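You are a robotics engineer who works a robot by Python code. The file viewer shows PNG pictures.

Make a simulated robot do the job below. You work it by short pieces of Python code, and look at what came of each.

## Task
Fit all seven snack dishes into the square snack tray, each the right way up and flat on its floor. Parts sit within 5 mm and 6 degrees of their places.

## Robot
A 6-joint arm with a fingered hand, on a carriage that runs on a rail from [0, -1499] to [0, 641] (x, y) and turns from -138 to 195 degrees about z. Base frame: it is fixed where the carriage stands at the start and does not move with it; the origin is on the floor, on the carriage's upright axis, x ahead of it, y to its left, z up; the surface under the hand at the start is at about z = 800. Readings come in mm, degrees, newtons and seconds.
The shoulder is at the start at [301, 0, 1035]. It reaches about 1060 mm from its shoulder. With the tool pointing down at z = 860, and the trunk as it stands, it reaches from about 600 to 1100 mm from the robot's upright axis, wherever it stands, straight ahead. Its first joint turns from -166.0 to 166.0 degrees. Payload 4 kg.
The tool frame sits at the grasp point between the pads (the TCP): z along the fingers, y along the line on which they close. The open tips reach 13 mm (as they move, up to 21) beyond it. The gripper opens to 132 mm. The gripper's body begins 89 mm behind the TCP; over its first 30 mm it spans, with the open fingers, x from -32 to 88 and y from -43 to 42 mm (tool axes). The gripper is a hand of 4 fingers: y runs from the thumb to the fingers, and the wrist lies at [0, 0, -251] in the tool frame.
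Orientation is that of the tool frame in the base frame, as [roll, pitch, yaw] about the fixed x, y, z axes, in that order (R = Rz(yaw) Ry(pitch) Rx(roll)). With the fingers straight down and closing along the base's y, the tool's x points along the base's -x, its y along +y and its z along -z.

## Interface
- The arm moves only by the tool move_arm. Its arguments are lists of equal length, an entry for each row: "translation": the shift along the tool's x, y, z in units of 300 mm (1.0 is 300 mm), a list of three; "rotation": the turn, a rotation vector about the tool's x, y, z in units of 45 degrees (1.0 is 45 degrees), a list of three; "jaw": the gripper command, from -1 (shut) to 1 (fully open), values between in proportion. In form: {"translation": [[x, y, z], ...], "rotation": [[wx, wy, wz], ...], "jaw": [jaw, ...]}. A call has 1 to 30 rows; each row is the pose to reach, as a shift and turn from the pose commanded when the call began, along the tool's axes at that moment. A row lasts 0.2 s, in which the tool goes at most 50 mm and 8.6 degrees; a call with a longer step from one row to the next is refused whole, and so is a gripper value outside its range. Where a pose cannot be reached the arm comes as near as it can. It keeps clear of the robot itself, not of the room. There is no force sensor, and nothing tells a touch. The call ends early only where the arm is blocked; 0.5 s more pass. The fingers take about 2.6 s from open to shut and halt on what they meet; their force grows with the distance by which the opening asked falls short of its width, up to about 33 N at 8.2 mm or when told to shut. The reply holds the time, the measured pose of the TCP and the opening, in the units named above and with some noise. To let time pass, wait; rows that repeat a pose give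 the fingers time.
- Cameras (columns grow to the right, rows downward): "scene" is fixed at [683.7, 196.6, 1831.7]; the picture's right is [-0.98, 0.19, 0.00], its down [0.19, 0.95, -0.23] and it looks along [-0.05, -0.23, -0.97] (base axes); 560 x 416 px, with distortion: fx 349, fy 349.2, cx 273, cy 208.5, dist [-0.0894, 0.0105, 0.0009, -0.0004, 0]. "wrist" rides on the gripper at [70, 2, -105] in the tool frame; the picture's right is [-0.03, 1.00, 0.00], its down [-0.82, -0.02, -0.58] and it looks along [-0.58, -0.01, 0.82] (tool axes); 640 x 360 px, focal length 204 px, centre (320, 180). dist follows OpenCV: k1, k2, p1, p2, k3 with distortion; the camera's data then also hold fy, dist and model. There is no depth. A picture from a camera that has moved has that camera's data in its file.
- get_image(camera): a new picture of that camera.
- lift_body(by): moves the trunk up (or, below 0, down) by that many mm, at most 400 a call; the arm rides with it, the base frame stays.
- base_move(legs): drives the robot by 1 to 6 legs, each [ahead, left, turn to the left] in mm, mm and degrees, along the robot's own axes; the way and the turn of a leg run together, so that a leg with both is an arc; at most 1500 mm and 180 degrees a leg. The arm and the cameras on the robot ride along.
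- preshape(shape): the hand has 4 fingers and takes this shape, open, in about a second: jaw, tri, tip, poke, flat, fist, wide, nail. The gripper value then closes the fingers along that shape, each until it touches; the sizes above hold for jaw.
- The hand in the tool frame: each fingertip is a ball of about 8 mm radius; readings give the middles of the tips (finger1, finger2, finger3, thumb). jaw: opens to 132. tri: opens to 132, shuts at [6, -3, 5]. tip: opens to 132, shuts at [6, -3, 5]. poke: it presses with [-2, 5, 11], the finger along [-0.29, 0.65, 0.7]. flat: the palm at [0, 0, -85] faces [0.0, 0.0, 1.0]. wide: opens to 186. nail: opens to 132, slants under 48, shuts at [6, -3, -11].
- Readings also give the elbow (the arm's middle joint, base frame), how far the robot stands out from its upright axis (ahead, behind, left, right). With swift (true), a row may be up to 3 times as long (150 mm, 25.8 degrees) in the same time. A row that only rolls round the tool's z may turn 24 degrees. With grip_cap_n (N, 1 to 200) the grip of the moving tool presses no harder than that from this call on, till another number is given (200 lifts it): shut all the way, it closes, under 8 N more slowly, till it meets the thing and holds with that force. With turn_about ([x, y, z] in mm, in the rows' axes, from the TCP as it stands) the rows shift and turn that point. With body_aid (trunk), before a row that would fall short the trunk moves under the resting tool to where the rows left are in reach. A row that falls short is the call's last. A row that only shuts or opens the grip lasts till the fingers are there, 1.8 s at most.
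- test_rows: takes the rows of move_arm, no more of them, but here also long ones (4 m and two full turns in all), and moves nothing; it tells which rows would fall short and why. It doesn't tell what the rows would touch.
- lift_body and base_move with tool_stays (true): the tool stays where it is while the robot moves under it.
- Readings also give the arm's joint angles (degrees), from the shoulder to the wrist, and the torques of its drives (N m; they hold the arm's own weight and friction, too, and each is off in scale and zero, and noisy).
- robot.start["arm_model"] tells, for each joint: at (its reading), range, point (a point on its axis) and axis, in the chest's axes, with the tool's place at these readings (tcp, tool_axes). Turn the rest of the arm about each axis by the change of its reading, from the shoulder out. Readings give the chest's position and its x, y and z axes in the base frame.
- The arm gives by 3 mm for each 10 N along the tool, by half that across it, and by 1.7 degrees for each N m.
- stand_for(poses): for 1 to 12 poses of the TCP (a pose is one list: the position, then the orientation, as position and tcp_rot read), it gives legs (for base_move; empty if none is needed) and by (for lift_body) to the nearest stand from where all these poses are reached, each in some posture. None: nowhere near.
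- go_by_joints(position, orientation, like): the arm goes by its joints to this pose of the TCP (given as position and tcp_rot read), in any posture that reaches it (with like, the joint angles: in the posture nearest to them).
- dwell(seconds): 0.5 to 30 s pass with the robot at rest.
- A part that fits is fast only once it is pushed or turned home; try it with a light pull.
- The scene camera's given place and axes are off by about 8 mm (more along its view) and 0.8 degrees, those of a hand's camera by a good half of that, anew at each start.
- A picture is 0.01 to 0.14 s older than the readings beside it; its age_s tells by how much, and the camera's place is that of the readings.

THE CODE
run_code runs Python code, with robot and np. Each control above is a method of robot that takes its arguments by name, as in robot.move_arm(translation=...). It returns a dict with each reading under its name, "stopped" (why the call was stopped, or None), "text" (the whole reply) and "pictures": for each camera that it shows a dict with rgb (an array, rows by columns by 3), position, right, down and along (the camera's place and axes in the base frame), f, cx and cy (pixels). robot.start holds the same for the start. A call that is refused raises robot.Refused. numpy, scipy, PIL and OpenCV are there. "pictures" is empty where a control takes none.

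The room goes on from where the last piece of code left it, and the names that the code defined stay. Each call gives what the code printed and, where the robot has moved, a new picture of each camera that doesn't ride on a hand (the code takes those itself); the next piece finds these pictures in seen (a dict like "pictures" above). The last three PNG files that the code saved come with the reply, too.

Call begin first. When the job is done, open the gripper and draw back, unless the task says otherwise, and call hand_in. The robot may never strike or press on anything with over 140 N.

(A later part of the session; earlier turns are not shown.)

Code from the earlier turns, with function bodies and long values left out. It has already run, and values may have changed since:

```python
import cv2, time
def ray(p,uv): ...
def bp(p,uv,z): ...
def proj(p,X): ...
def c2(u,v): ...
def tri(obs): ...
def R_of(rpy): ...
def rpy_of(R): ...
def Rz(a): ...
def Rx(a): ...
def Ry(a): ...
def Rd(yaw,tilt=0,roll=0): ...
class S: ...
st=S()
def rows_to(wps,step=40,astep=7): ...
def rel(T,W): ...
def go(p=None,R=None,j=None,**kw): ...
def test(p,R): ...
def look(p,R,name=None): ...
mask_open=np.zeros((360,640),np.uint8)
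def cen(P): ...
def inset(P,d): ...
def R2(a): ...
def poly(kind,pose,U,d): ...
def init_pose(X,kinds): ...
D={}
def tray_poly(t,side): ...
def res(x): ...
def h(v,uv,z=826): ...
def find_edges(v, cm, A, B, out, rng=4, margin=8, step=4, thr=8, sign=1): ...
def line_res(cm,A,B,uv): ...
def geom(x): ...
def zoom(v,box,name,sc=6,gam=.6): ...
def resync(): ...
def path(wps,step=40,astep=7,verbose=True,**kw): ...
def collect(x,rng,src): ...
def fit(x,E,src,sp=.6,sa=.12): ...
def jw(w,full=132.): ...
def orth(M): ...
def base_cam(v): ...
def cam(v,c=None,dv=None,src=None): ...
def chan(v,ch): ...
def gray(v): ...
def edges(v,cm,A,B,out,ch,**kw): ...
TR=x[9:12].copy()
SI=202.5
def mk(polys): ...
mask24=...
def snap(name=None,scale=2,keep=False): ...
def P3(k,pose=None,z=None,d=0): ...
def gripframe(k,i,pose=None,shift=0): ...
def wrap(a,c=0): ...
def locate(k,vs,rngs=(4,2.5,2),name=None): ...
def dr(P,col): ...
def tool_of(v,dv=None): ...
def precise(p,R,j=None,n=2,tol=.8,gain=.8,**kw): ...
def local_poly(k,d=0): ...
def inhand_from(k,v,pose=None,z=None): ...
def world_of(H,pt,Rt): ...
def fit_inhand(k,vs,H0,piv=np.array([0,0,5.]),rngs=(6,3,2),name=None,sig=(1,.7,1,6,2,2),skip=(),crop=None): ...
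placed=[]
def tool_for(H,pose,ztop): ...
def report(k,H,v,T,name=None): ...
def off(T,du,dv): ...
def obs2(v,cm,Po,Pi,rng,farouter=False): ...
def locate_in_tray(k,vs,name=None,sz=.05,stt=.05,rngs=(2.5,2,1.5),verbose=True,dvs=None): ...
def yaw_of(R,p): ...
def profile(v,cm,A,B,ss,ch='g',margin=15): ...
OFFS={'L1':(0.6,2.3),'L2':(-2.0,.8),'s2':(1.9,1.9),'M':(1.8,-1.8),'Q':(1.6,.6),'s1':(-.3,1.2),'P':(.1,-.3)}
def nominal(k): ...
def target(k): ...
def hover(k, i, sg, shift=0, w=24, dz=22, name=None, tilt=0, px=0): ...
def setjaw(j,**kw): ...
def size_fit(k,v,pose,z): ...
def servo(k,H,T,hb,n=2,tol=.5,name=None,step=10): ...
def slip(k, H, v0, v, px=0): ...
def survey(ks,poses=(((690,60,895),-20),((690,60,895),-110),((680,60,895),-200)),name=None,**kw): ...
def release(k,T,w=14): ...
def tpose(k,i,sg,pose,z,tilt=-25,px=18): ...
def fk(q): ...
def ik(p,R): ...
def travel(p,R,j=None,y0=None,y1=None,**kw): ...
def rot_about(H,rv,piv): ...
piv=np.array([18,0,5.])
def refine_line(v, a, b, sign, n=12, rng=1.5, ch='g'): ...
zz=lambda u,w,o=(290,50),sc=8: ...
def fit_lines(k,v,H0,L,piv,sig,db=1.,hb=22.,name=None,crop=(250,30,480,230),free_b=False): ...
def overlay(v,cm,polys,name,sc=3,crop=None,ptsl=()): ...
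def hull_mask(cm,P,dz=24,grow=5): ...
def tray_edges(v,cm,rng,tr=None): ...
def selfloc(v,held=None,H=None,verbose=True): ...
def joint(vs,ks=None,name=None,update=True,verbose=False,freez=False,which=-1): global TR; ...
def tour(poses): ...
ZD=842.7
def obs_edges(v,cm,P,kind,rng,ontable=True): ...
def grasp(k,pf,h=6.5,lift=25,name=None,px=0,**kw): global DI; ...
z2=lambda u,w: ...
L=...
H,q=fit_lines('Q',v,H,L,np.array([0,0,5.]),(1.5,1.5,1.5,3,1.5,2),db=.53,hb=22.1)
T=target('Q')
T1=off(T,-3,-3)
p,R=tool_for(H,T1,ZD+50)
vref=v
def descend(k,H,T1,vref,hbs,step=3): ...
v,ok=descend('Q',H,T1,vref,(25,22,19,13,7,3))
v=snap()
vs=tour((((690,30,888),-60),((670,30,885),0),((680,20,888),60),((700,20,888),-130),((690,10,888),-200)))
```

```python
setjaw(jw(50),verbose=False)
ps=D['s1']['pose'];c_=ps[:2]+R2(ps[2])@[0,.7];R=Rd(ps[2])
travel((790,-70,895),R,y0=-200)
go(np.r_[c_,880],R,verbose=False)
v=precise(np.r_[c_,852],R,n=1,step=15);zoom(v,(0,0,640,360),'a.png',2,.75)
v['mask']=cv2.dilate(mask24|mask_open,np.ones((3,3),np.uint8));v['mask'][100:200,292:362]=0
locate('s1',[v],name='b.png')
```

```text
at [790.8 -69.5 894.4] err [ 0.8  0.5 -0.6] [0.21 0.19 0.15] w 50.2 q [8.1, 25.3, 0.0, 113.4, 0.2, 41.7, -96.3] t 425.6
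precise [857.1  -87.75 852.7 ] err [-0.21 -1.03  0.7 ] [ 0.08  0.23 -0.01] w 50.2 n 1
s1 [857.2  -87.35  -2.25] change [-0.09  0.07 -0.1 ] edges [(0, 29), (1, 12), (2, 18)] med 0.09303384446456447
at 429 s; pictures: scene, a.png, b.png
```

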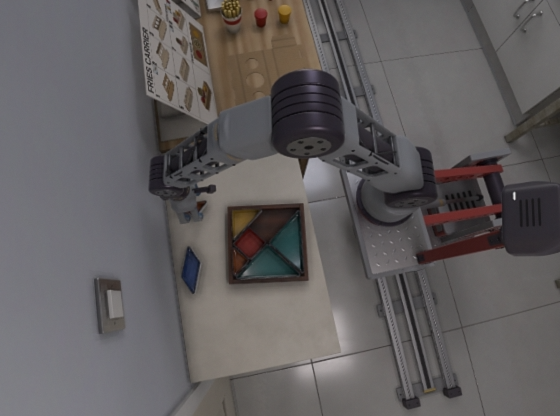

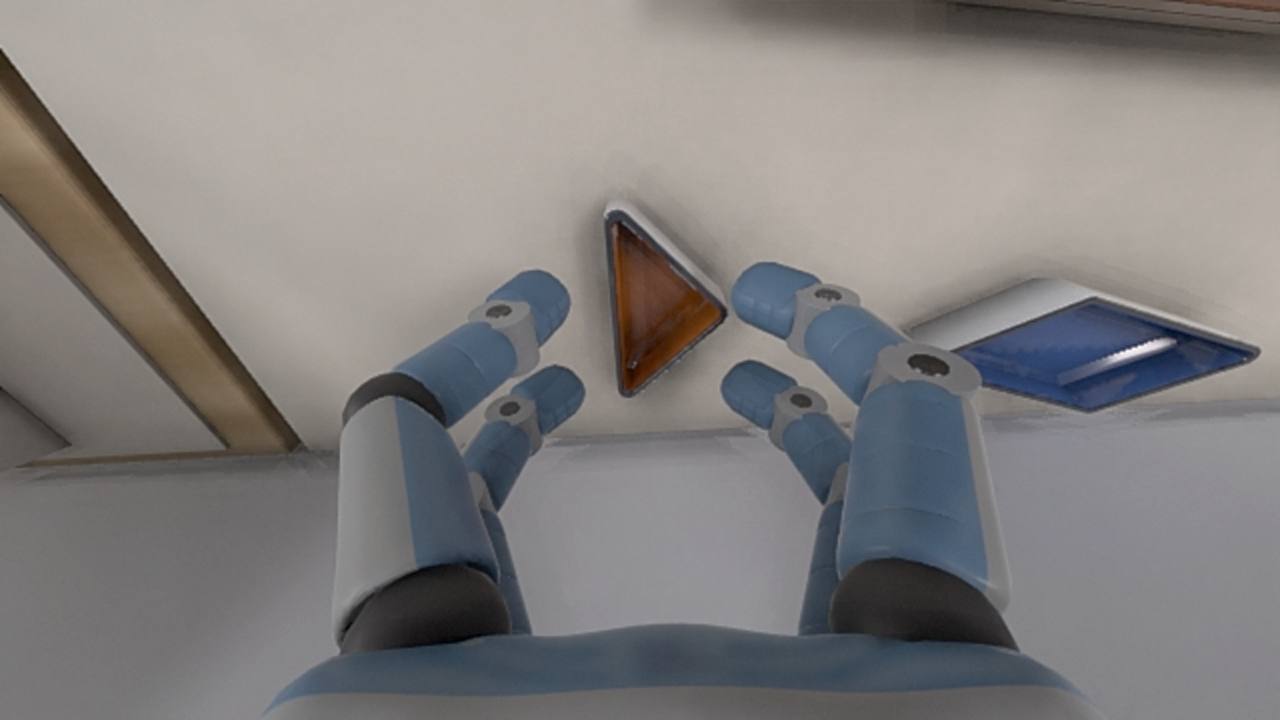

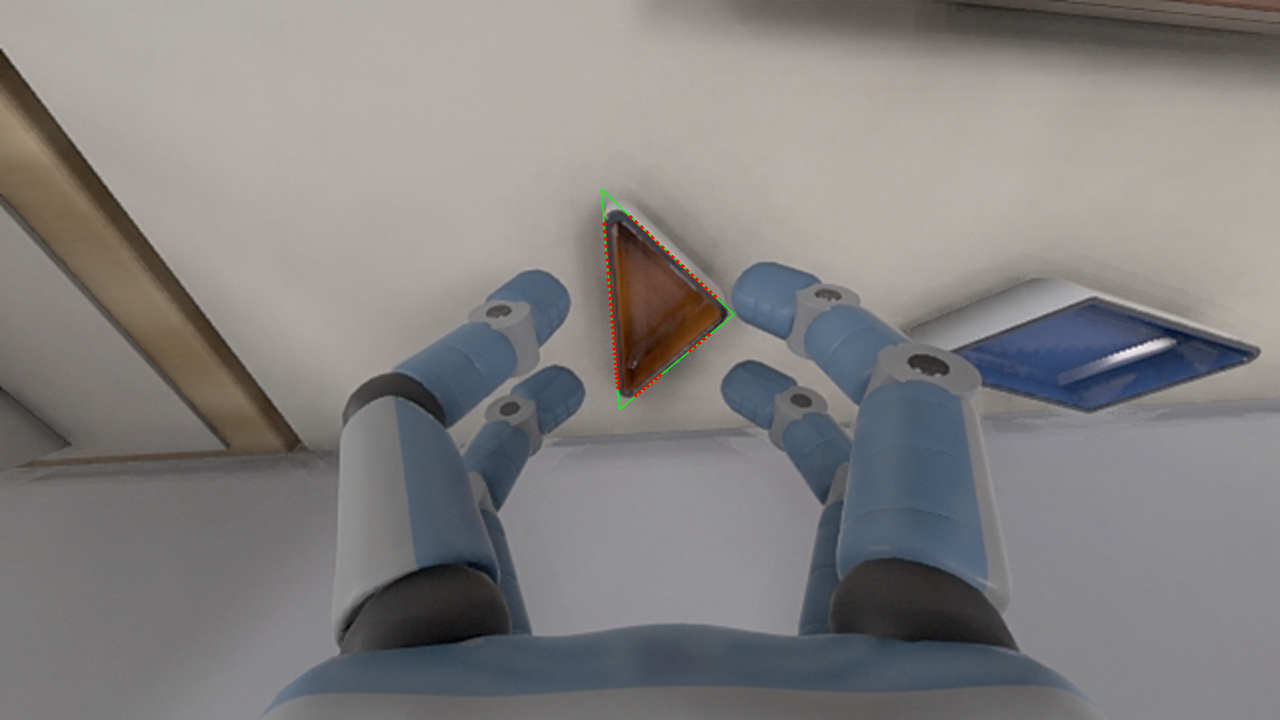

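```python
go(np.r_[c_,822],step=8)
r=setjaw(-1,grip_cap_n=10);print(r['fingertips'])
r=go(st.p+[0,0,12],step=4);print(r['fingertips']);v=snap('a.png')
```

```text
at [858.4 -86.6 822.8] err [1.09 0.12 0.8 ] [ 0.01  0.2  -0.05] w 50.2 q [8.9, 38.8, 0.0, 102.0, 0.2, 39.5, -97.0] t 429.9
at [858.2 -86.7 822.6] err [0.89 0.02 0.6 ] [ 0.01  0.2  -0.05] w 27.6 q [8.9, 38.8, 0.0, 102.0, 0.2, 39.5, -97.0] t 431.5
[[19.0, 22.6, 4.0], [-17.6, 21.5, 5.4], [-18.0, -20.9, 4.7], [18.6, -20.9, 4.5]]
at [858.2 -86.8 834.5] err [ 0.89 -0.08  0.5 ] [ 0.01  0.2  -0.05] w 27.6 q [8.9, 37.7, 0.0, 102.0, 0.2, 40.6, -97.0] t 432.5
[[19.0, 22.6, 4.0], [-17.6, 21.5, 5.4], [-18.0, -20.9, 4.7], [18.9, -21.3, 5.1]]
at 433 s; pictures: scene, a.png
```

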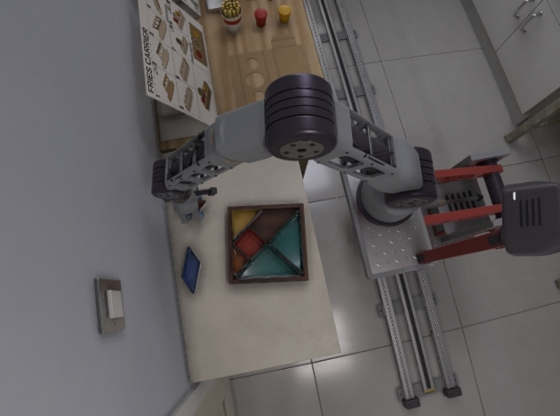

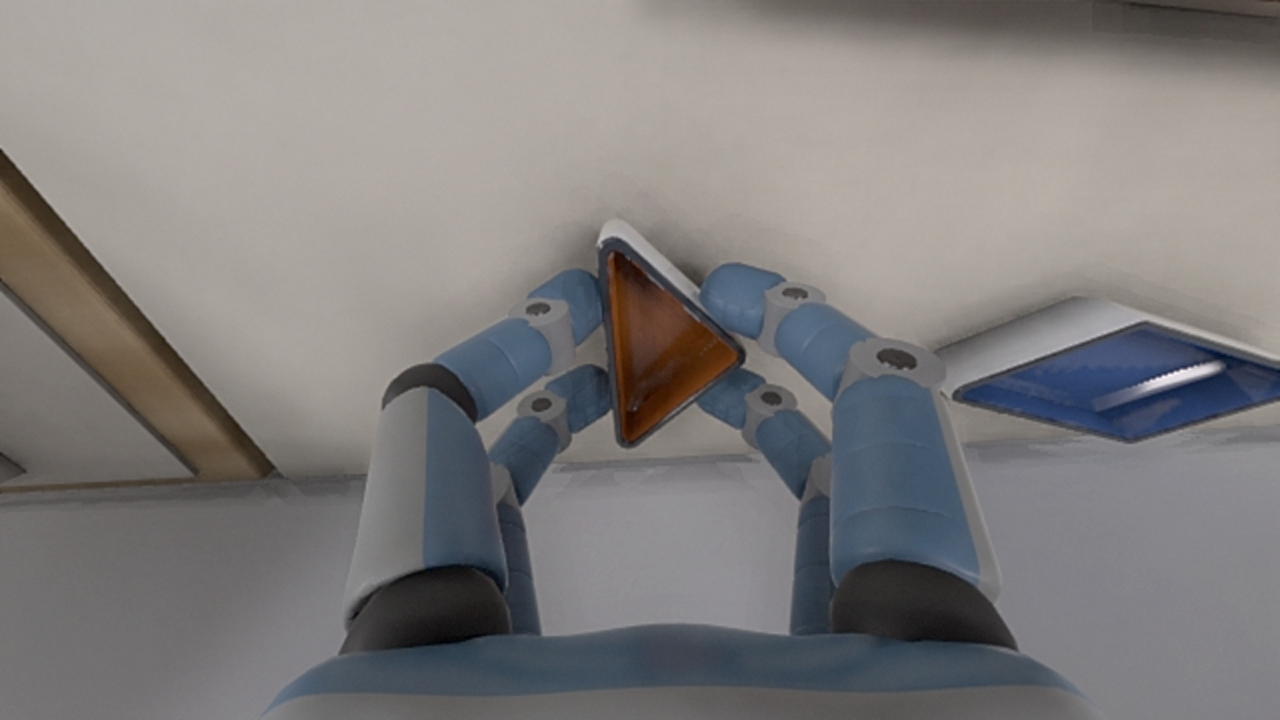

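```python
path([((835,-160,834),R,-1),((680,-165,834),R,-1)],step=20)
go((680,-165,822),step=4)
setjaw(jw(46),grip_cap_n=200);go(st.p+[0,0,32],step=10)
D['s1']['pose']=np.r_[680,-165.7,-2.2]
v=snap();v['mask']=cv2.dilate(mask24|mask_open,np.ones((3,3),np.uint8));v['mask'][100:200,292:362]=0
D['s1']['pose']=locate('s1',[v],name='a.png')
go(st.p+[0,0,35],j=jw(12));setjaw(jw(12))
print(gripframe('s1',0),gripframe('s1',0,shift=-3),ik(*tpose('s1',0,-1,D['s1']['pose'],821)))
travel(st.p,Rd(-182))
pf=hover('s1',0,-1,shift=-3,w=12,tilt=-25,px=18,dz=20,name='b.png')
```

```text
at [ 682.1 -166.5  835.2] err [ 2.1 -1.5  1.2] [ 0.1   0.1  -0.05] w 27.6 q [23.8, 24.6, 0.0, 128.9, 0.2, 26.8, -111.9] t 435.9
at [ 680.2 -167.6  823.4] err [ 0.2 -2.6  1.4] [ 0.01  0.2  -0.05] w 27.0 q [23.7, 25.9, 0.0, 129.0, 0.1, 25.3, -111.7] t 437.0
at [ 680.2 -167.6  823.7] err [ 0.2 -2.6  1.7] [ 0.01  0.2  -0.05] w 45.1 q [23.7, 25.9, 0.0, 129.0, 0.1, 25.3, -111.7] t 438.5
at [ 681.8 -167.3  856.8] err [ 1.8 -2.3  2.8] [ 0.    0.1  -0.05] w 45.1 q [23.7, 21.9, 0.0, 128.3, 0.1, 30.0, -111.7] t 439.7
s1 [ 681.01 -166.03   -2.16] change [ 1.01 -0.33  0.04] edges [(0, 29), (1, 18), (2, 18)] med 0.08365586752259785
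at [ 678.9 -166.7  890.3] err [-1.1 -1.7  1.3] [0.   0.1  0.05] w 25.3 q [23.8, 17.6, 0.0, 127.4, 0.0, 35.1, -111.7] t 440.8
at [ 679.1 -166.7  890.1] err [-0.9 -1.7  1.1] [0.   0.1  0.05] w 11.4 q [23.8, 17.6, 0.0, 127.4, 0.1, 35.1, -111.7] t 441.8
(array([ 680.48, -180.02]), np.float64(-92.15639223727833)) (array([ 677.48, -179.91]), np.float64(-92.15639223727833)) [ 21.2  34.8   0.  113.6  -9.6  55.8  78. ]
at [ 681.6 -167.4  890.2] err [ 1.6 -2.4  1.2] [-0. -0. -0.] w 11.6 q [23.6, 17.8, 0.0, 127.3, -0.2, 35.0, 68.6] t 448.0
at [ 664.7 -182.5  893.6] err [ 1.41 -3.13  1.48] [ 0.08 -0.2   0.01] w 11.6 q [21.6, 28.4, 0.0, 112.6, -9.0, 62.9, 76.3] t 449.1
precise [ 664.56 -180.85  857.63] err [ 1.27 -1.48  0.52] [ 0.15  0.29 -0.03] w 11.6 n 1
s1 [ 680.35 -166.88   -2.36] change [-0.66 -0.85 -0.2 ] edges [(0, 17), (1, 18)] med 0.0660118153529099
at 451 s; pictures: scene, a.png, b.png
```

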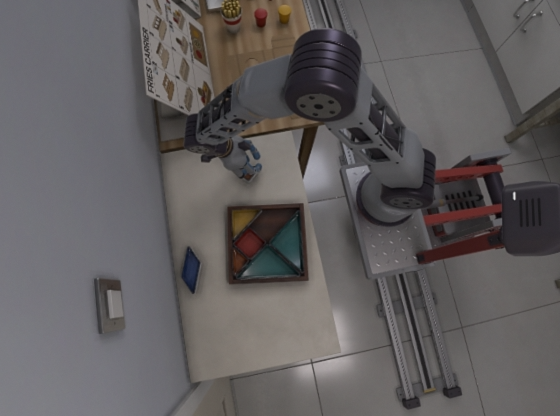

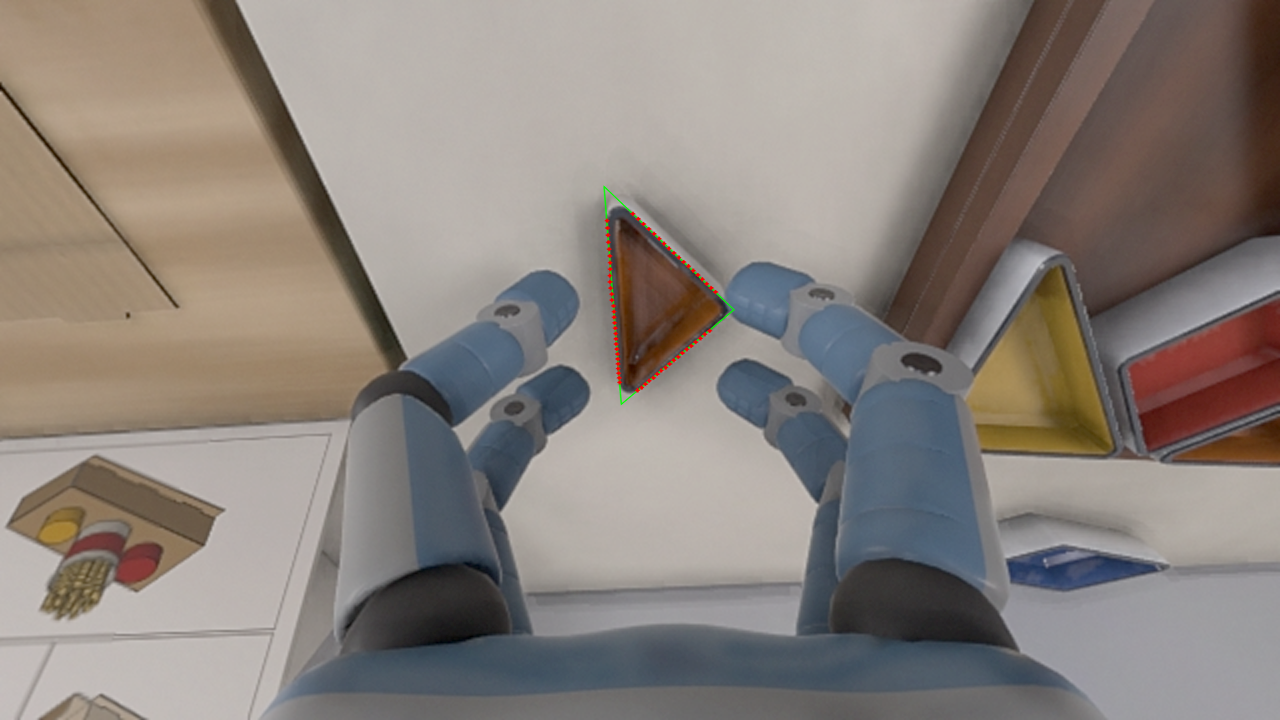

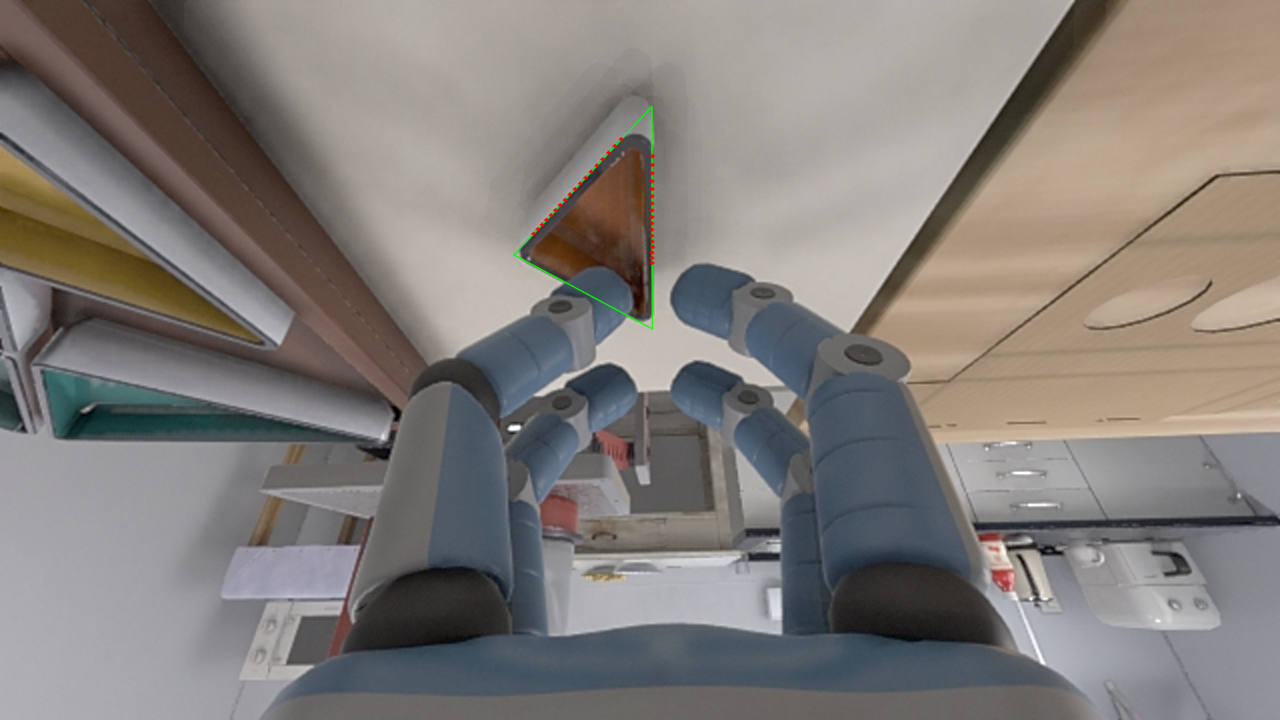

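```python
p,R=pf(D['s1']['z']+6);v2=precise(p,R,step=8,n=1);D['s1']['pose']=locate('s1',[v2])
p,R=pf(D['s1']['z']-4.5);v2=precise(p,R,step=4,n=1);D['s1']['pose']=locate('s1',[v2],name='a.png')
Hpre=inhand_from('s1',v2)
r=setjaw(-1);print(r['fingertips']);v3=snap()
go(st.p+[0,0,8],step=3,verbose=False);r=go(st.p+[0,0,8],step=4);print(r['fingertips'])
v=snap();zoom(v,(230,50,370,210),'b.png',8,.7)
```

```text
precise [ 663.08 -178.69  843.76] err [0.49 1.46 0.64] [0.17 0.27 0.13] w 11.6 n 1
s1 [ 680.81 -165.55   -2.15] change [0.46 1.33 0.21] edges [(0, 12), (1, 18)] med 0.06495723328935994
precise [ 663.36 -178.71  833.01] err [0.26 0.19 0.4 ] [-0.2   0.11  0.03] w 11.6 n 1
s1 [ 679.74 -165.92   -2.17] change [-1.07 -0.37 -0.02] edges [(0, 4), (1, 9)] med 0.044417466159749175
at [ 663.5 -178.4  833.4] err [0.4  0.49 0.78] [-0.26  0.21  0.07] w 0.0 q [21.2, 34.7, 0.0, 114.0, -9.9, 55.6, 78.3] t 457.4
[[17.0, 8.7, 5.0], [-17.8, 2.0, 2.2], [-17.8, -8.2, 4.1], [18.4, -3.9, 3.8]]
at [ 662.9 -180.2  848.3] err [-0.2  -1.31 -0.32] [-0.27  0.11  0.07] w 0.0 q [21.2, 33.0, 0.0, 113.9, -9.7, 57.4, 77.9] t 459.7
[[17.0, 8.7, 5.0], [-17.8, 2.0, 2.2], [-17.8, -8.2, 4.1], [18.4, -3.9, 3.8]]
at 460 s; pictures: scene, a.png, b.png
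```

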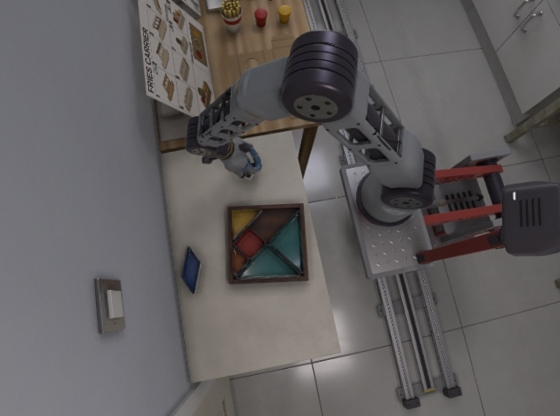

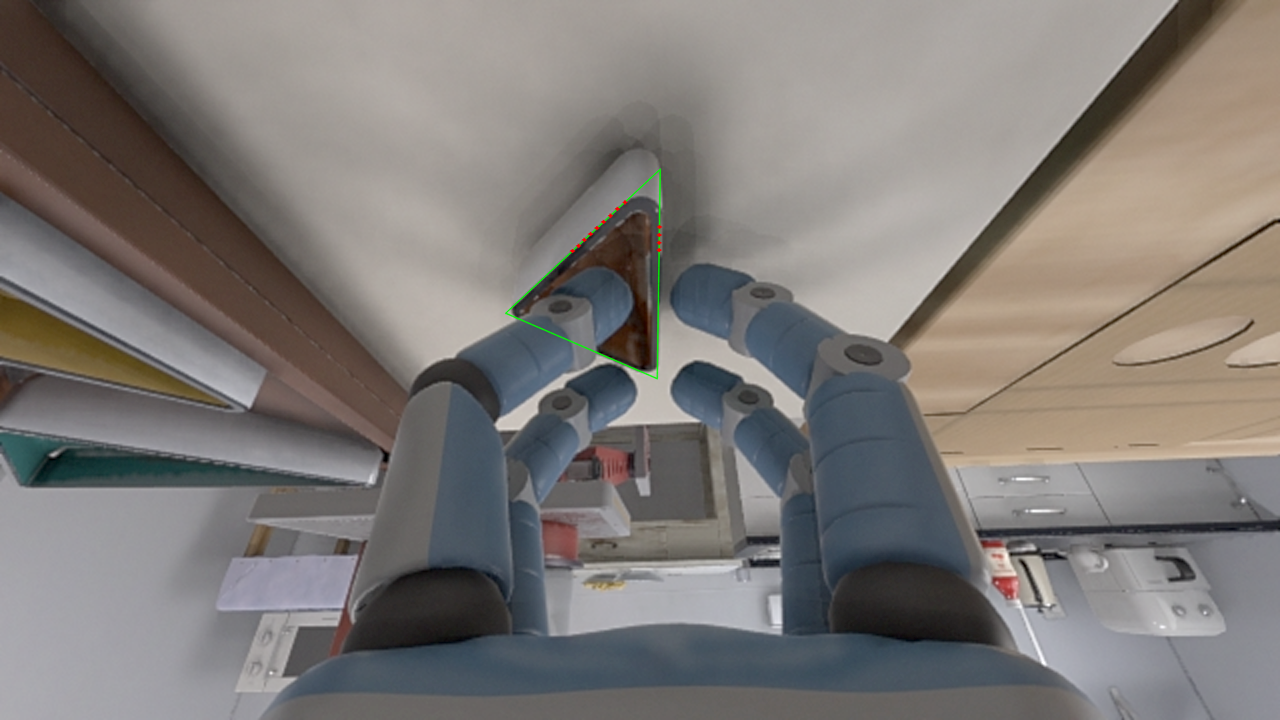

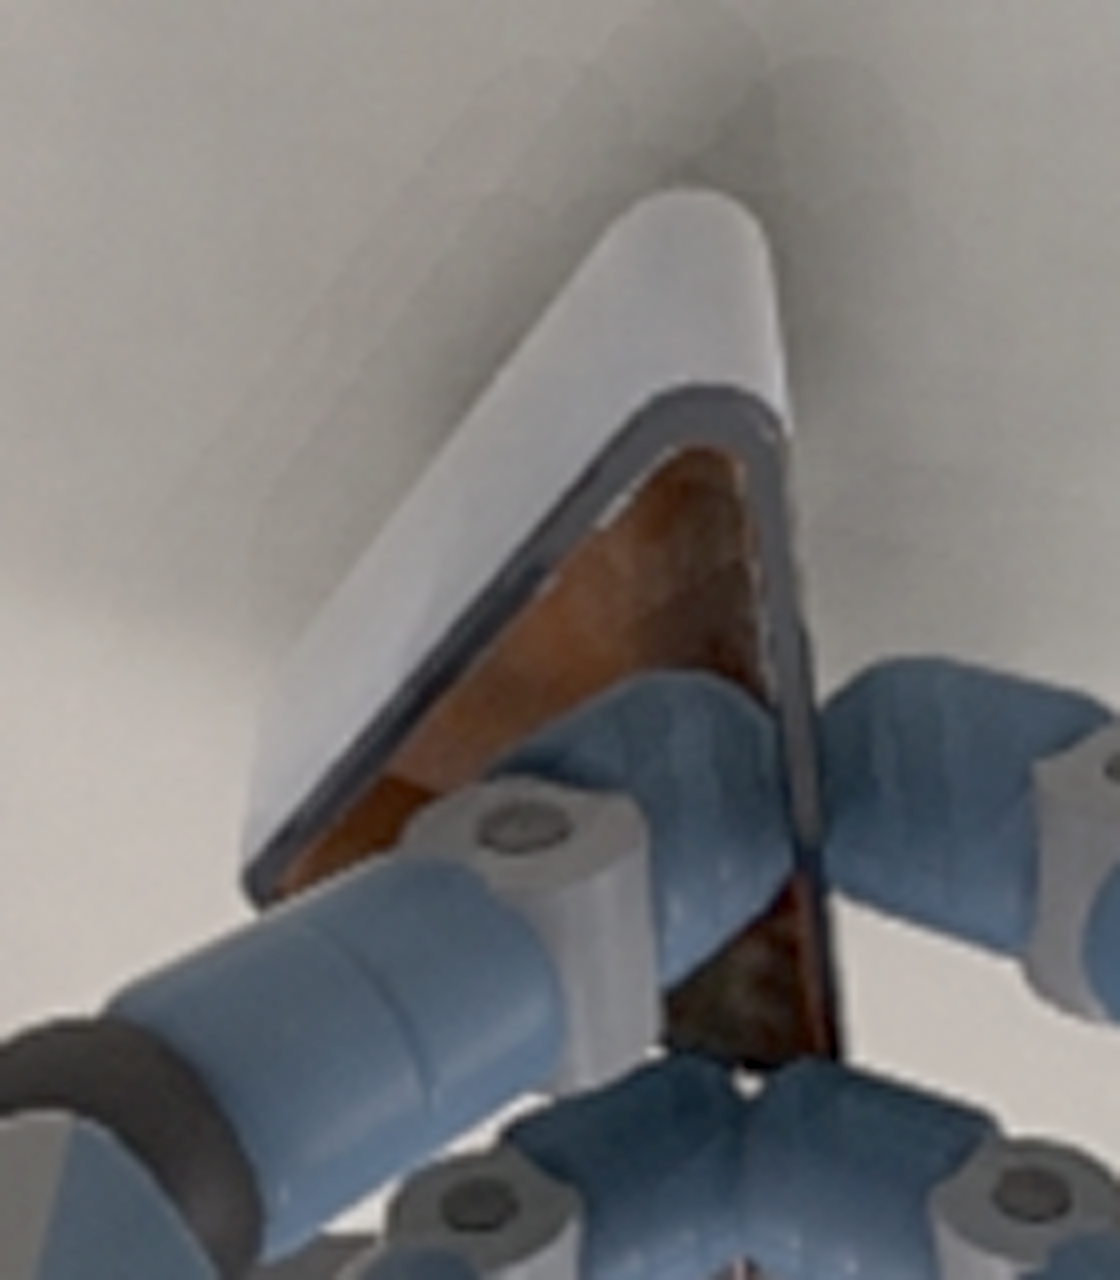

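```python
z3=lambda u,w:zz(u,w,(230,50))
L=[(1,'t',refine_line(v,z3(610,437),z3(290,830),1,n=16)),(1,'b',refine_line(v,z3(585,262),z3(320,607),-1,n=12)),
   (0,'t',np.r_[refine_line(v,z3(792,500),z3(810,645),-1,n=6),refine_line(v,z3(833,925),z3(842,1025),-1,n=6)])]
up=tool_of(v)[1].T@[0,0,1.]
H,q=fit_lines('s1',v,rot_about(Hpre,up*4,piv),L,piv,(1,1.5,1,4,4,5),db=.53,hb=22.1)
def rounded(k,d,r):
    P=local_poly(k,d+r)[:,:2];n=len(P);O=[]
    for i in range(n):
        e0=P[i]-P[i-1];e1=P[(i+1)%n]-P[i];a0=np.arctan2(-e0[0],e0[1]);a1=np.arctan2(-e1[0],e1[1]);a1=a0+(a1-a0)%(2*np.pi)
        O+=[P[i]+r*np.array([np.cos(a),np.sin(a)]) for a in np.linspace(a0,a1,8)]
    return np.c_[np.array(O),np.zeros(len(O))]
pp,RR=world_of(H,*tool_of(v))
overlay(v,cam(v),[rounded('s1',-.2,4)@RR.T+pp,(rounded('s1',.53,3.5)-[0,0,22.1])@RR.T+pp],'a.png',8,crop=(230,50,370,210),ptsl=[l[2] for l in L])
```

```text
[-0.09  2.25 -0.01  0.87 -1.55 -1.54  0.53 22.1 ] world [ 678.28 -169.55  840.03] [1.53 1.42 2.86] [np.float64(0.03), np.float64(0.05), np.float64(0.2)]
at 460 s; pictures: a.png
```

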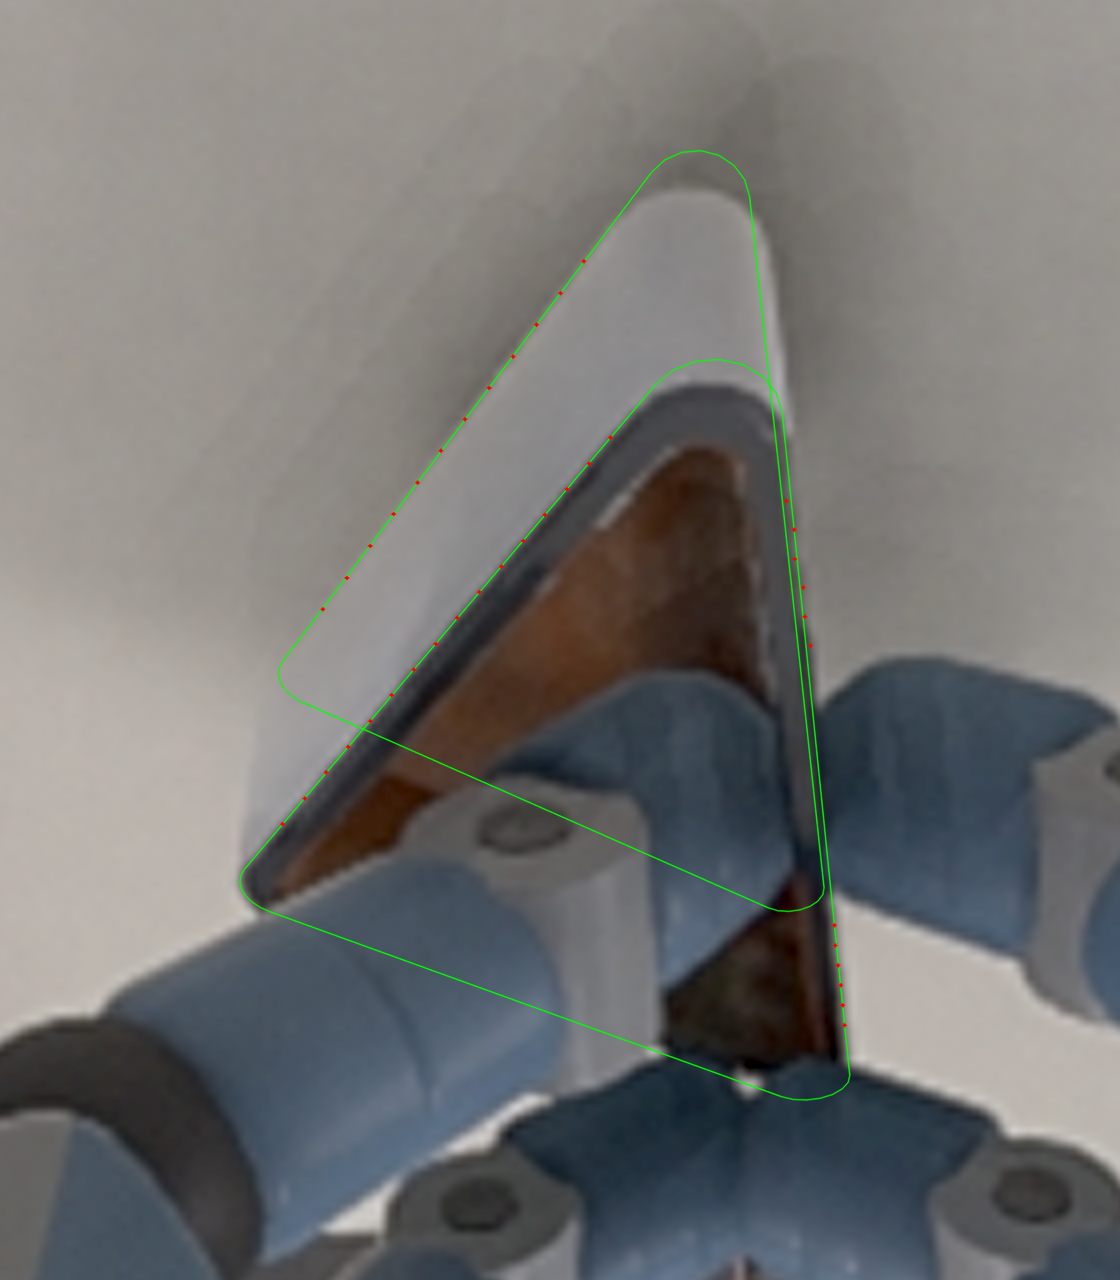

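```python
L2_=L+[(2,'t',np.array([z3(748,1071),z3(748,1071),z3(748,1071),z3(655,1043),z3(655,1043),z3(272,908),z3(272,908)])),(0,'b',np.array([z3(771,265),z3(777,320),z3(784,380)]))]
H,q=fit_lines('s1',v,rot_about(Hpre,up*4,piv),L2_,piv,(1,1.5,1,4,4,5),db=.2,hb=22.1,free_b=True)
pp,RR=world_of(H,*tool_of(v))
overlay(v,cam(v),[rounded('s1',-.2,4.6)@RR.T+pp,(rounded('s1',q[6],4.6)-[0,0,q[7]])@RR.T+pp],'a.png',8,crop=(230,50,370,210),ptsl=[l[2] for l in L2_])
def gaps(k,pose):
    P=rounded(k,-.6,4.6)[:,:2]@R2(pose[2]).T+pose[:2];o={}
    for j in placed:
        if j==k: continue
        Q_=rounded(j,-.6,4.6)[:,:2]@R2(D[j]['pose'][2]).T+D[j]['pose'][:2];c1=(P*100).astype(np.float32);c2_=(Q_*100).astype(np.float32)
        d=min(min(-cv2.pointPolygonTest(c2_,tuple(map(float,a)),True) for a in c1),min(-cv2.pointPolygonTest(c1,tuple(map(float,a)),True) for a in c2_))/100
        if d<8:o[j]=round(d,1)
    uv=(P-TR[:2])@R2(TR[2]);o['wall']=round(float(SI/2-np.abs(uv).max()),1);return o
for o_ in((-.3,1.2),(-.9,1.5),(-1.2,1.8)): print(o_,gaps('s1',off(nominal('s1'),*o_)))
for k in placed: print(k,gaps(k,D[k]['pose']))
```

```text
[ 0.21  2.23  0.63  1.29 -0.59 -1.8  -0.58 18.22] world [ 678.2  -169.56  839.45] [1.94 0.43 2.91] [np.float64(0.04), np.float64(0.06), np.float64(0.23), np.float64(0.18), np.float64(0.07)]
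(-0.3, 1.2) {'L1': 5.9, 'L2': 2.7, 'Q': 1.1, 'wall': 53.4}
(-0.9, 1.5) {'L1': 5.7, 'L2': 2.1, 'Q': 1.3, 'wall': 53.7}
(-1.2, 1.8) {'L1': 5.4, 'L2': 1.6, 'Q': 1.3, 'wall': 54.0}
L1 {'L2': 2.9, 's2': 1.3, 'Q': 0.8, 'wall': 0.9}
L2 {'L1': 2.9, 'Q': 7.4, 'wall': 0.6}
s2 {'L1': 1.3, 'Q': 1.7, 'wall': 0.3}
M {'Q': 3.5, 'wall': 0.6}
Q {'L1': 0.8, 'L2': 7.4, 's2': 1.7, 'M': 3.5, 'wall': 4.7}
at 460 s; pictures: a.png
```

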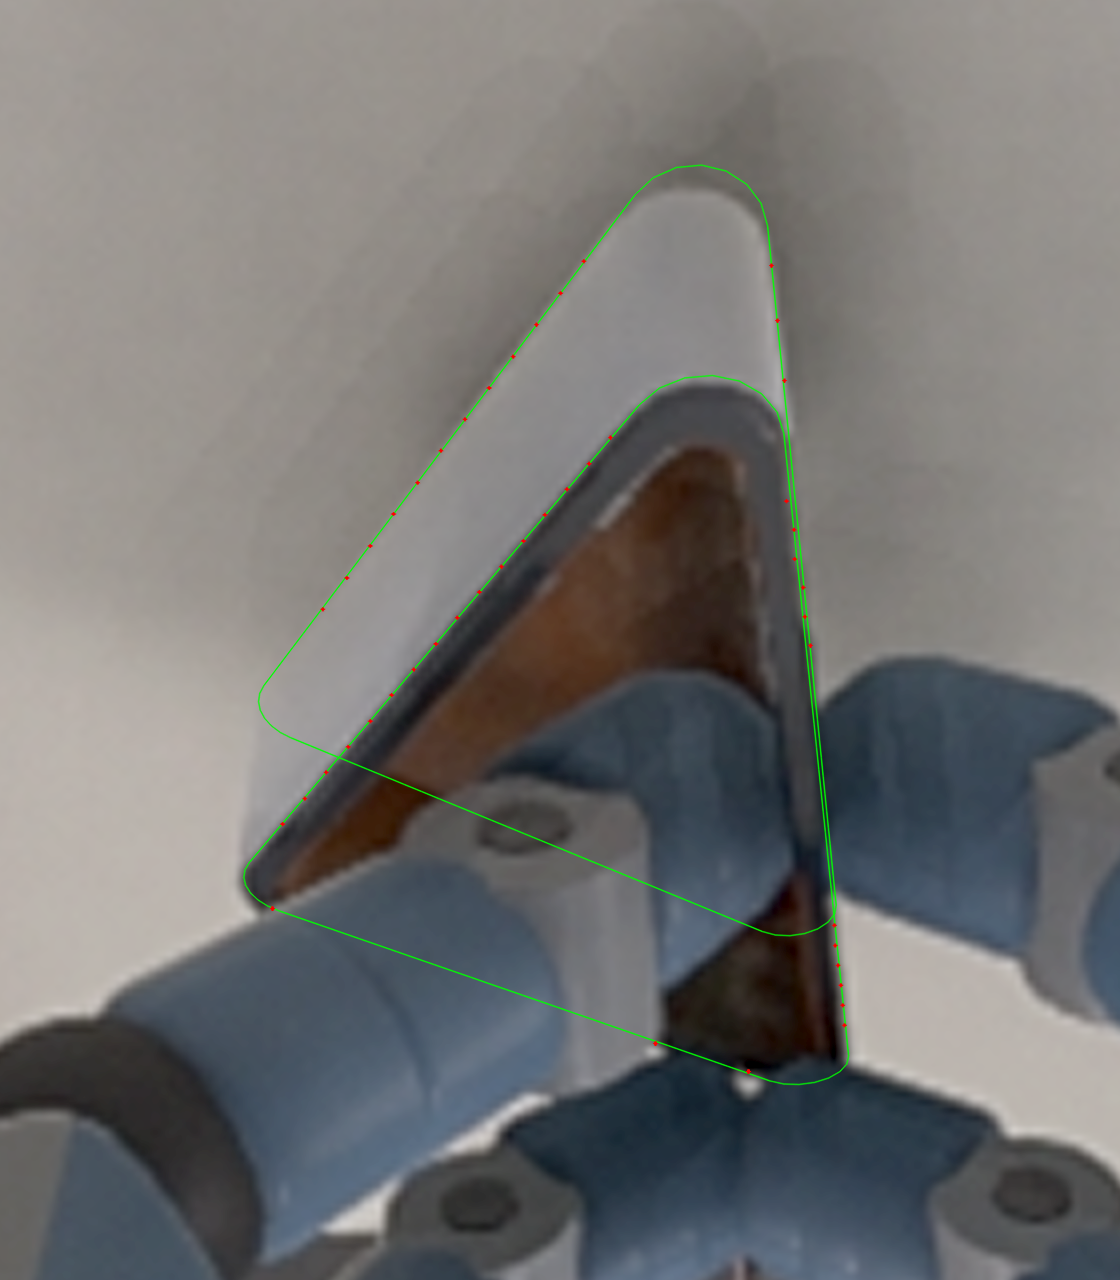

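```python
OFFS['s1']=(-1.2,1.8);T=target('s1');T1=off(T,0,-5);p,R=tool_for(H,T1,ZD+50);print(p,yaw_of(R,p),ik(p,R))
v0=v
go(np.r_[st.p[:2],p[2]],step=15,verbose=False)
travel(p,R,step=20,astep=4)
v=servo('s1',H,T1,29,n=2,name='a.png');slip('s1',H,v0,v);vref=v
v,ok=descend('s1',H,T1,vref,(24,19,12,6,3))
if ok: v=servo('s1',H,off(T,0,-.3),2.8,n=1,step=2,name='b.png');slip('s1',H,vref,v)
```

```text
[639.61  15.45 901.15] -193.35724934536358 [  0.   21.6   0.  123.3   4.2  59.5 100.9]
at [639.7  16.3 901.3] err [0.09 0.85 0.15] [0.09 0.21 0.01] w 0.0 q [0.0, 21.7, 0.0, 123.2, 4.2, 59.7, 100.9] t 464.1
selfloc [-0.08  0.39  0.24  0.08 -0.    0.03] [('L1_2', 15, -0.2), ('L2_2', 2, 0.1), ('s2_2', 3, -0.1), ('Q_3', 2, -0.9), ('o0', 21, 0.0), ('i0', 8, 0.0)]
piece off target (u,v,deg) [ 0.41 -0.11  0.06] bottom above floor 29.9 tilt [ 0.14 -0.3 ]
   slip px [(-0.2, 0.2), (0.2, 0.5), None] tq -19.69 -4.77
selfloc [-0.13  0.03  0.18  0.01  0.02  0.03] [('L1_2', 11, 0.2), ('L2_2', 2, 0.4), ('s2_2', 4, 0.0), ('Q_3', 3, -0.0), ('o0', 21, -0.0), ('i0', 8, -0.0)]
piece off target (u,v,deg) [ 0.78 -0.07 -0.  ] bottom above floor 25.1 tilt [ 0.06 -0.26]
   slip px [(0.8, -0.5), (0.0, 0.0), None] tq -19.5 -4.7
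selfloc [ 0.04 -0.09  0.08  0.01 -0.    0.03] [('L1_2', 13, -0.2), ('s2_2', 4, -0.0), ('Q_3', 3, -0.4), ('o0', 20, -0.0), ('i0', 7, -0.0)]
piece off target (u,v,deg) [ 0.72  0.05 -0.02] bottom above floor 19.6 tilt [ 0.  -0.2]
   slip px [(0.2, -0.2), (1.0, 1.1), None] tq -19.74 -4.68
selfloc [ 0.12  0.22 -0.01  0.01 -0.    0.  ] [('L1_2', 11, -0.1), ('s2_2', 5, 0.2), ('Q_3', 4, 0.1), ('o0', 19, -0.0), ('i0', 5, -0.0)]
piece off target (u,v,deg) [ 0.36 -0.04 -0.01] bottom above floor 12.8 tilt [-0.01 -0.21]
   slip px [(0.2, -0.2), (1.0, 1.0), None] tq -20.11 -4.63
selfloc [ 0.04  0.5  -0.06  0.02 -0.01 -0.  ] [('L1_2', 12, -0.3), ('s2_2', 5, 0.1), ('Q_3', 4, 0.3), ('o0', 19, -0.1), ('i0', 4, 0.1)]
piece off target (u,v,deg) [ 0.29 -0.2   0.05] bottom above floor 6.2 tilt [ 0.1  -0.22]
   slip px [(0.0, -0.2), (1.0, 0.9), None] tq -20.23 -4.37
selfloc [ 0.17  0.23 -0.08  0.02 -0.01  0.01] [('L1_2', 13, -0.4), ('s2_2', 5, 0.1), ('Q_3', 5, 0.1), ('o0', 18, -0.0)]
piece off target (u,v,deg) [ 1.24 -0.22  0.03] bottom above floor 3.0 tilt [ 0.08 -0.26]
   slip px [(0.2, -0.2), (1.2, 1.0), None] tq -20.39 -4.41
selfloc [-0.31 -0.12  0.19 -0.02  0.03  0.04] [('L1_2', 11, -0.2), ('s2_2', 5, 0.0), ('Q_3', 5, 0.4), ('o0', 19, -0.1), ('i0', 4, 0.0)]
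piece off target (u,v,deg) [ 0.37 -0.62 -0.01] bottom above floor 2.7 tilt [ 0.04 -0.2 ]
selfloc [-0.58  0.68 -0.28  0.01  0.01  0.  ] [('L1_2', 11, -0.1), ('s2_2', 5, -0.1), ('Q_3', 4, 0.6), ('o0', 19, -0.0), ('i0', 5, 0.1)]
piece off target (u,v,deg) [ 0.16 -0.16 -0.  ] bottom above floor 3.3 tilt [0.08 0.39]
   slip px [(0.2, -0.2), (1.2, 0.9), None] tq -20.3 -4.26
at 474 s; pictures: scene, a.png, b.png
```

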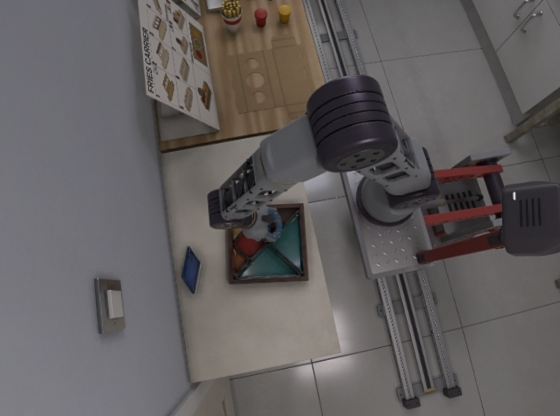

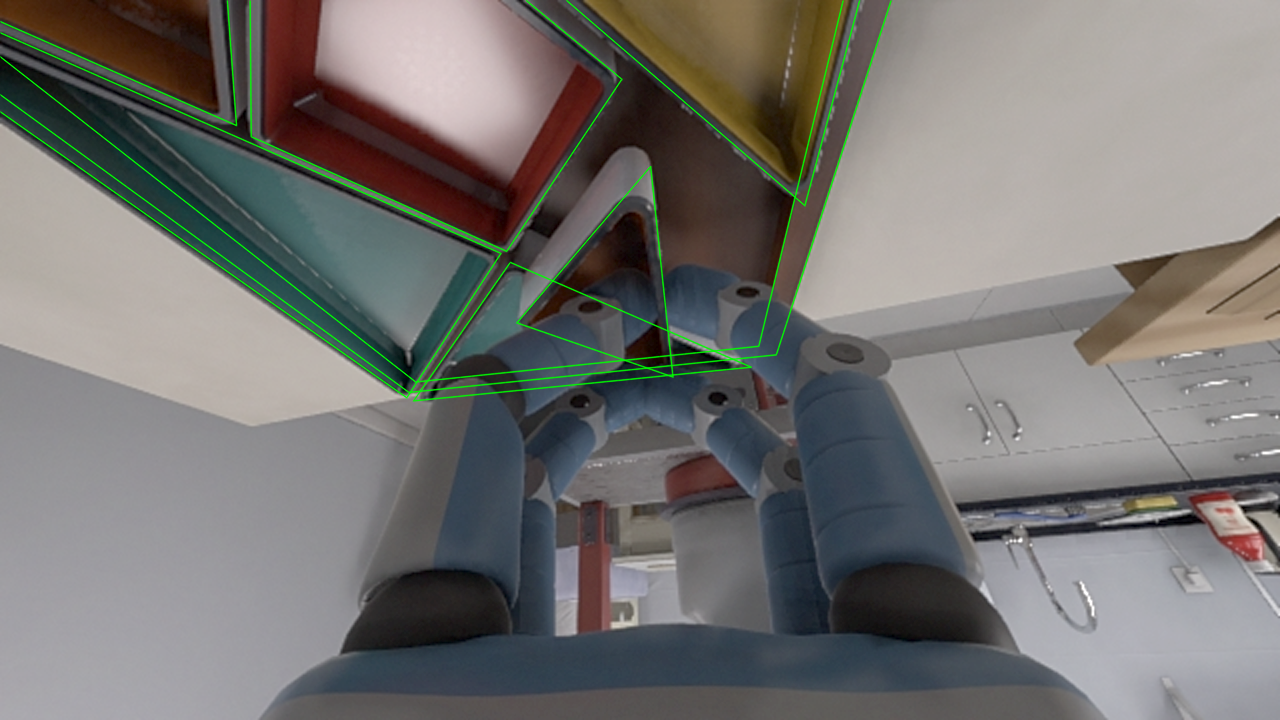

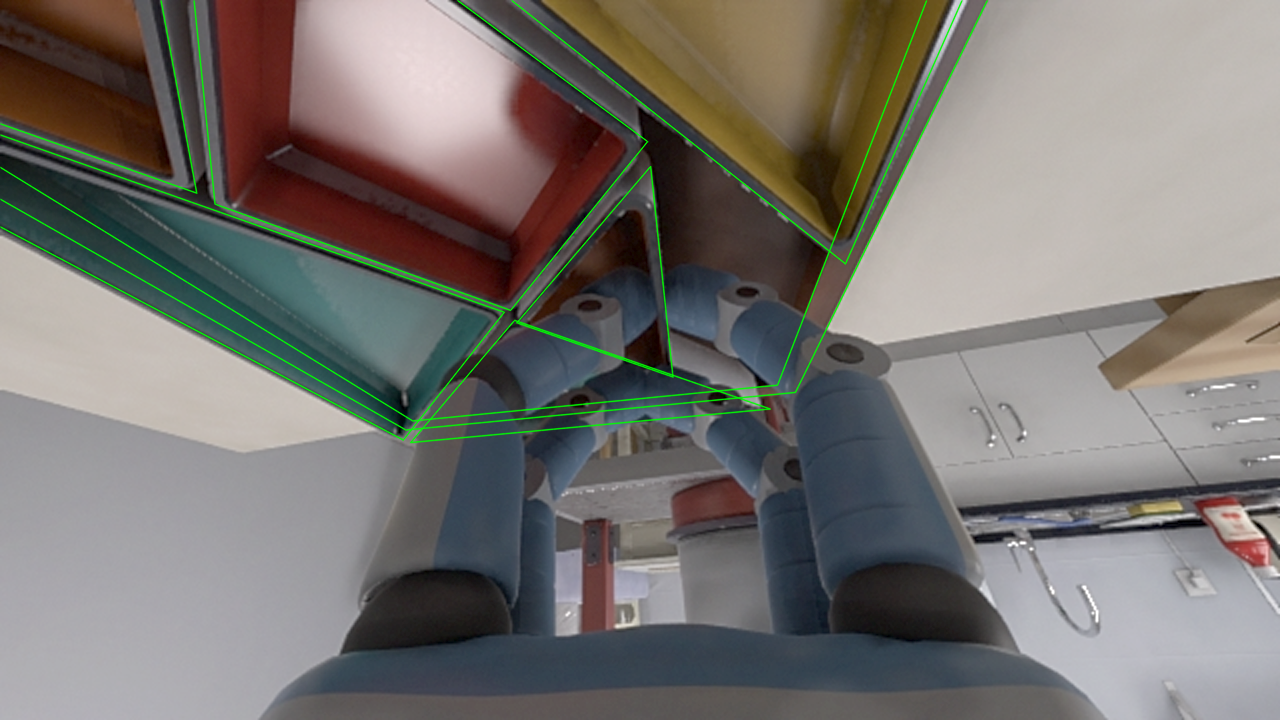

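```python
go(st.p+np.r_[R2(TR[2])@[-.1,.5],-3.2]);v=snap();report('s1',H,v,T);slip('s1',H,vref,v)
release('s1',T,w=10)
go(st.p+[0,0,20],verbose=False)
vs=tour((((660,10,890),-190),((660,-10,885),-130),((650,0,885),-90),((650,0,885),-20),((650,10,888),40),((650,0,888),80)))
q=joint(vs,name='a.png',verbose=True,which=2)
for o_ in((.1,-.3),(0,0),(-.3,-.3),(.3,0)): print(o_,gaps('P',off(nominal('P'),*o_)))
```

```text
at [641.5  21.4 849.9] err [ 1.24  0.79 -0.85] [ 0.23  0.38 -0.03] w 0.0 q [-0.6, 27.7, 0.0, 124.3, 5.0, 52.6, 100.6] t 474.9
selfloc [-0.14 -0.25  0.43 -0.05  0.03  0.03] [('L1_2', 11, -0.3), ('s2_2', 5, 0.1), ('Q_3', 5, 0.5), ('o0', 19, -0.1), ('i0', 4, 0.1)]
piece off target (u,v,deg) [ 0.05  0.55 -0.03] bottom above floor -0.7 tilt [0.05 0.36]
   slip px [(0.0, -0.5), (1.2, 1.1), None] tq -20.74 -4.46
at [641.6  21.2 850.3] err [ 1.34  0.59 -0.45] [ 0.23  0.38 -0.03] w 9.6 q [-0.6, 27.7, 0.0, 124.3, 5.0, 52.7, 100.5] t 477.1
at [640.1  21.  889.6] err [-0.16  0.39 -0.15] [0.09 0.21 0.01] w 9.6 q [-0.6, 23.0, 0.0, 123.4, 4.6, 58.2, 101.1] t 479.2
tray [662.59  58.17  -8.28] moved [-0.3  -0.08  0.03] z 843.14 wt 1.68
L1 from nominal [1.4  0.67] |1.6| -0.55 deg dz -0.0 sd [0.23 0.25 0.13] [(0, 'o', 2, 0.5), (3, 'o', 1, 0.1), (4, 'o', 1, 0.1), (4, 'o', 2, 0.1), (5, 'o', 1, 0.2), (5, 'o', 2, -0.1)]
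L2 from nominal [-1.7   1.73] |2.4| 0.09 deg dz 0.0 sd [0.22 0.24 0.1 ] [(0, 'o', 1, 0.1), (1, 'o', 1, 0.2), (1, 'o', 2, 0.0), (4, 'o', 1, 0.0), (5, 'o', 1, 0.1)]
s2 from nominal [1.33 0.62] |1.5| 1.60 deg dz 0.0 sd [0.25 0.27 0.22] [(0, 'o', 2, -0.0), (2, 'o', 2, -0.1), (4, 'o', 2, -0.1), (5, 'o', 2, 0.0)]
M from nominal [ 1.42 -1.41] |2.0| 0.29 deg dz 0.0 sd [0.24 0.22 0.11] [(1, 'o', 0, 0.1), (2, 'o', 0, 0.1), (3, 'o', 0, 0.0), (4, 'o', 0, 0.1), (5, 'o', 1, 0.1)]
Q from nominal [0.34 1.05] |1.1| 0.29 deg dz -0.0 sd [0.23 0.23 0.26] [(3, 'o', 2, 0.0), (4, 'o', 2, 0.2), (5, 'o', 2, -0.0)]
s1 from nominal [1.36 2.49] |2.8| -0.43 deg dz -0.0 sd [0.26 0.22 0.22] [(1, 'o', 1, 0.2), (4, 'o', 0, 0.0), (5, 'o', 0, 0.1)]
(0.1, -0.3) {'L2': 3.6, 'M': 2.8, 's1': 3.6, 'wall': 2.4}
(0, 0) {'L2': 3.3, 'M': 3.1, 's1': 3.3, 'wall': 2.7}
(-0.3, -0.3) {'L2': 3.3, 'M': 3.1, 's1': 3.6, 'wall': 2.4}
(0.3, 0) {'L2': 3.6, 'M': 2.9, 's1': 3.3, 'wall': 2.7}
at 495 s; pictures: scene, a.png
```

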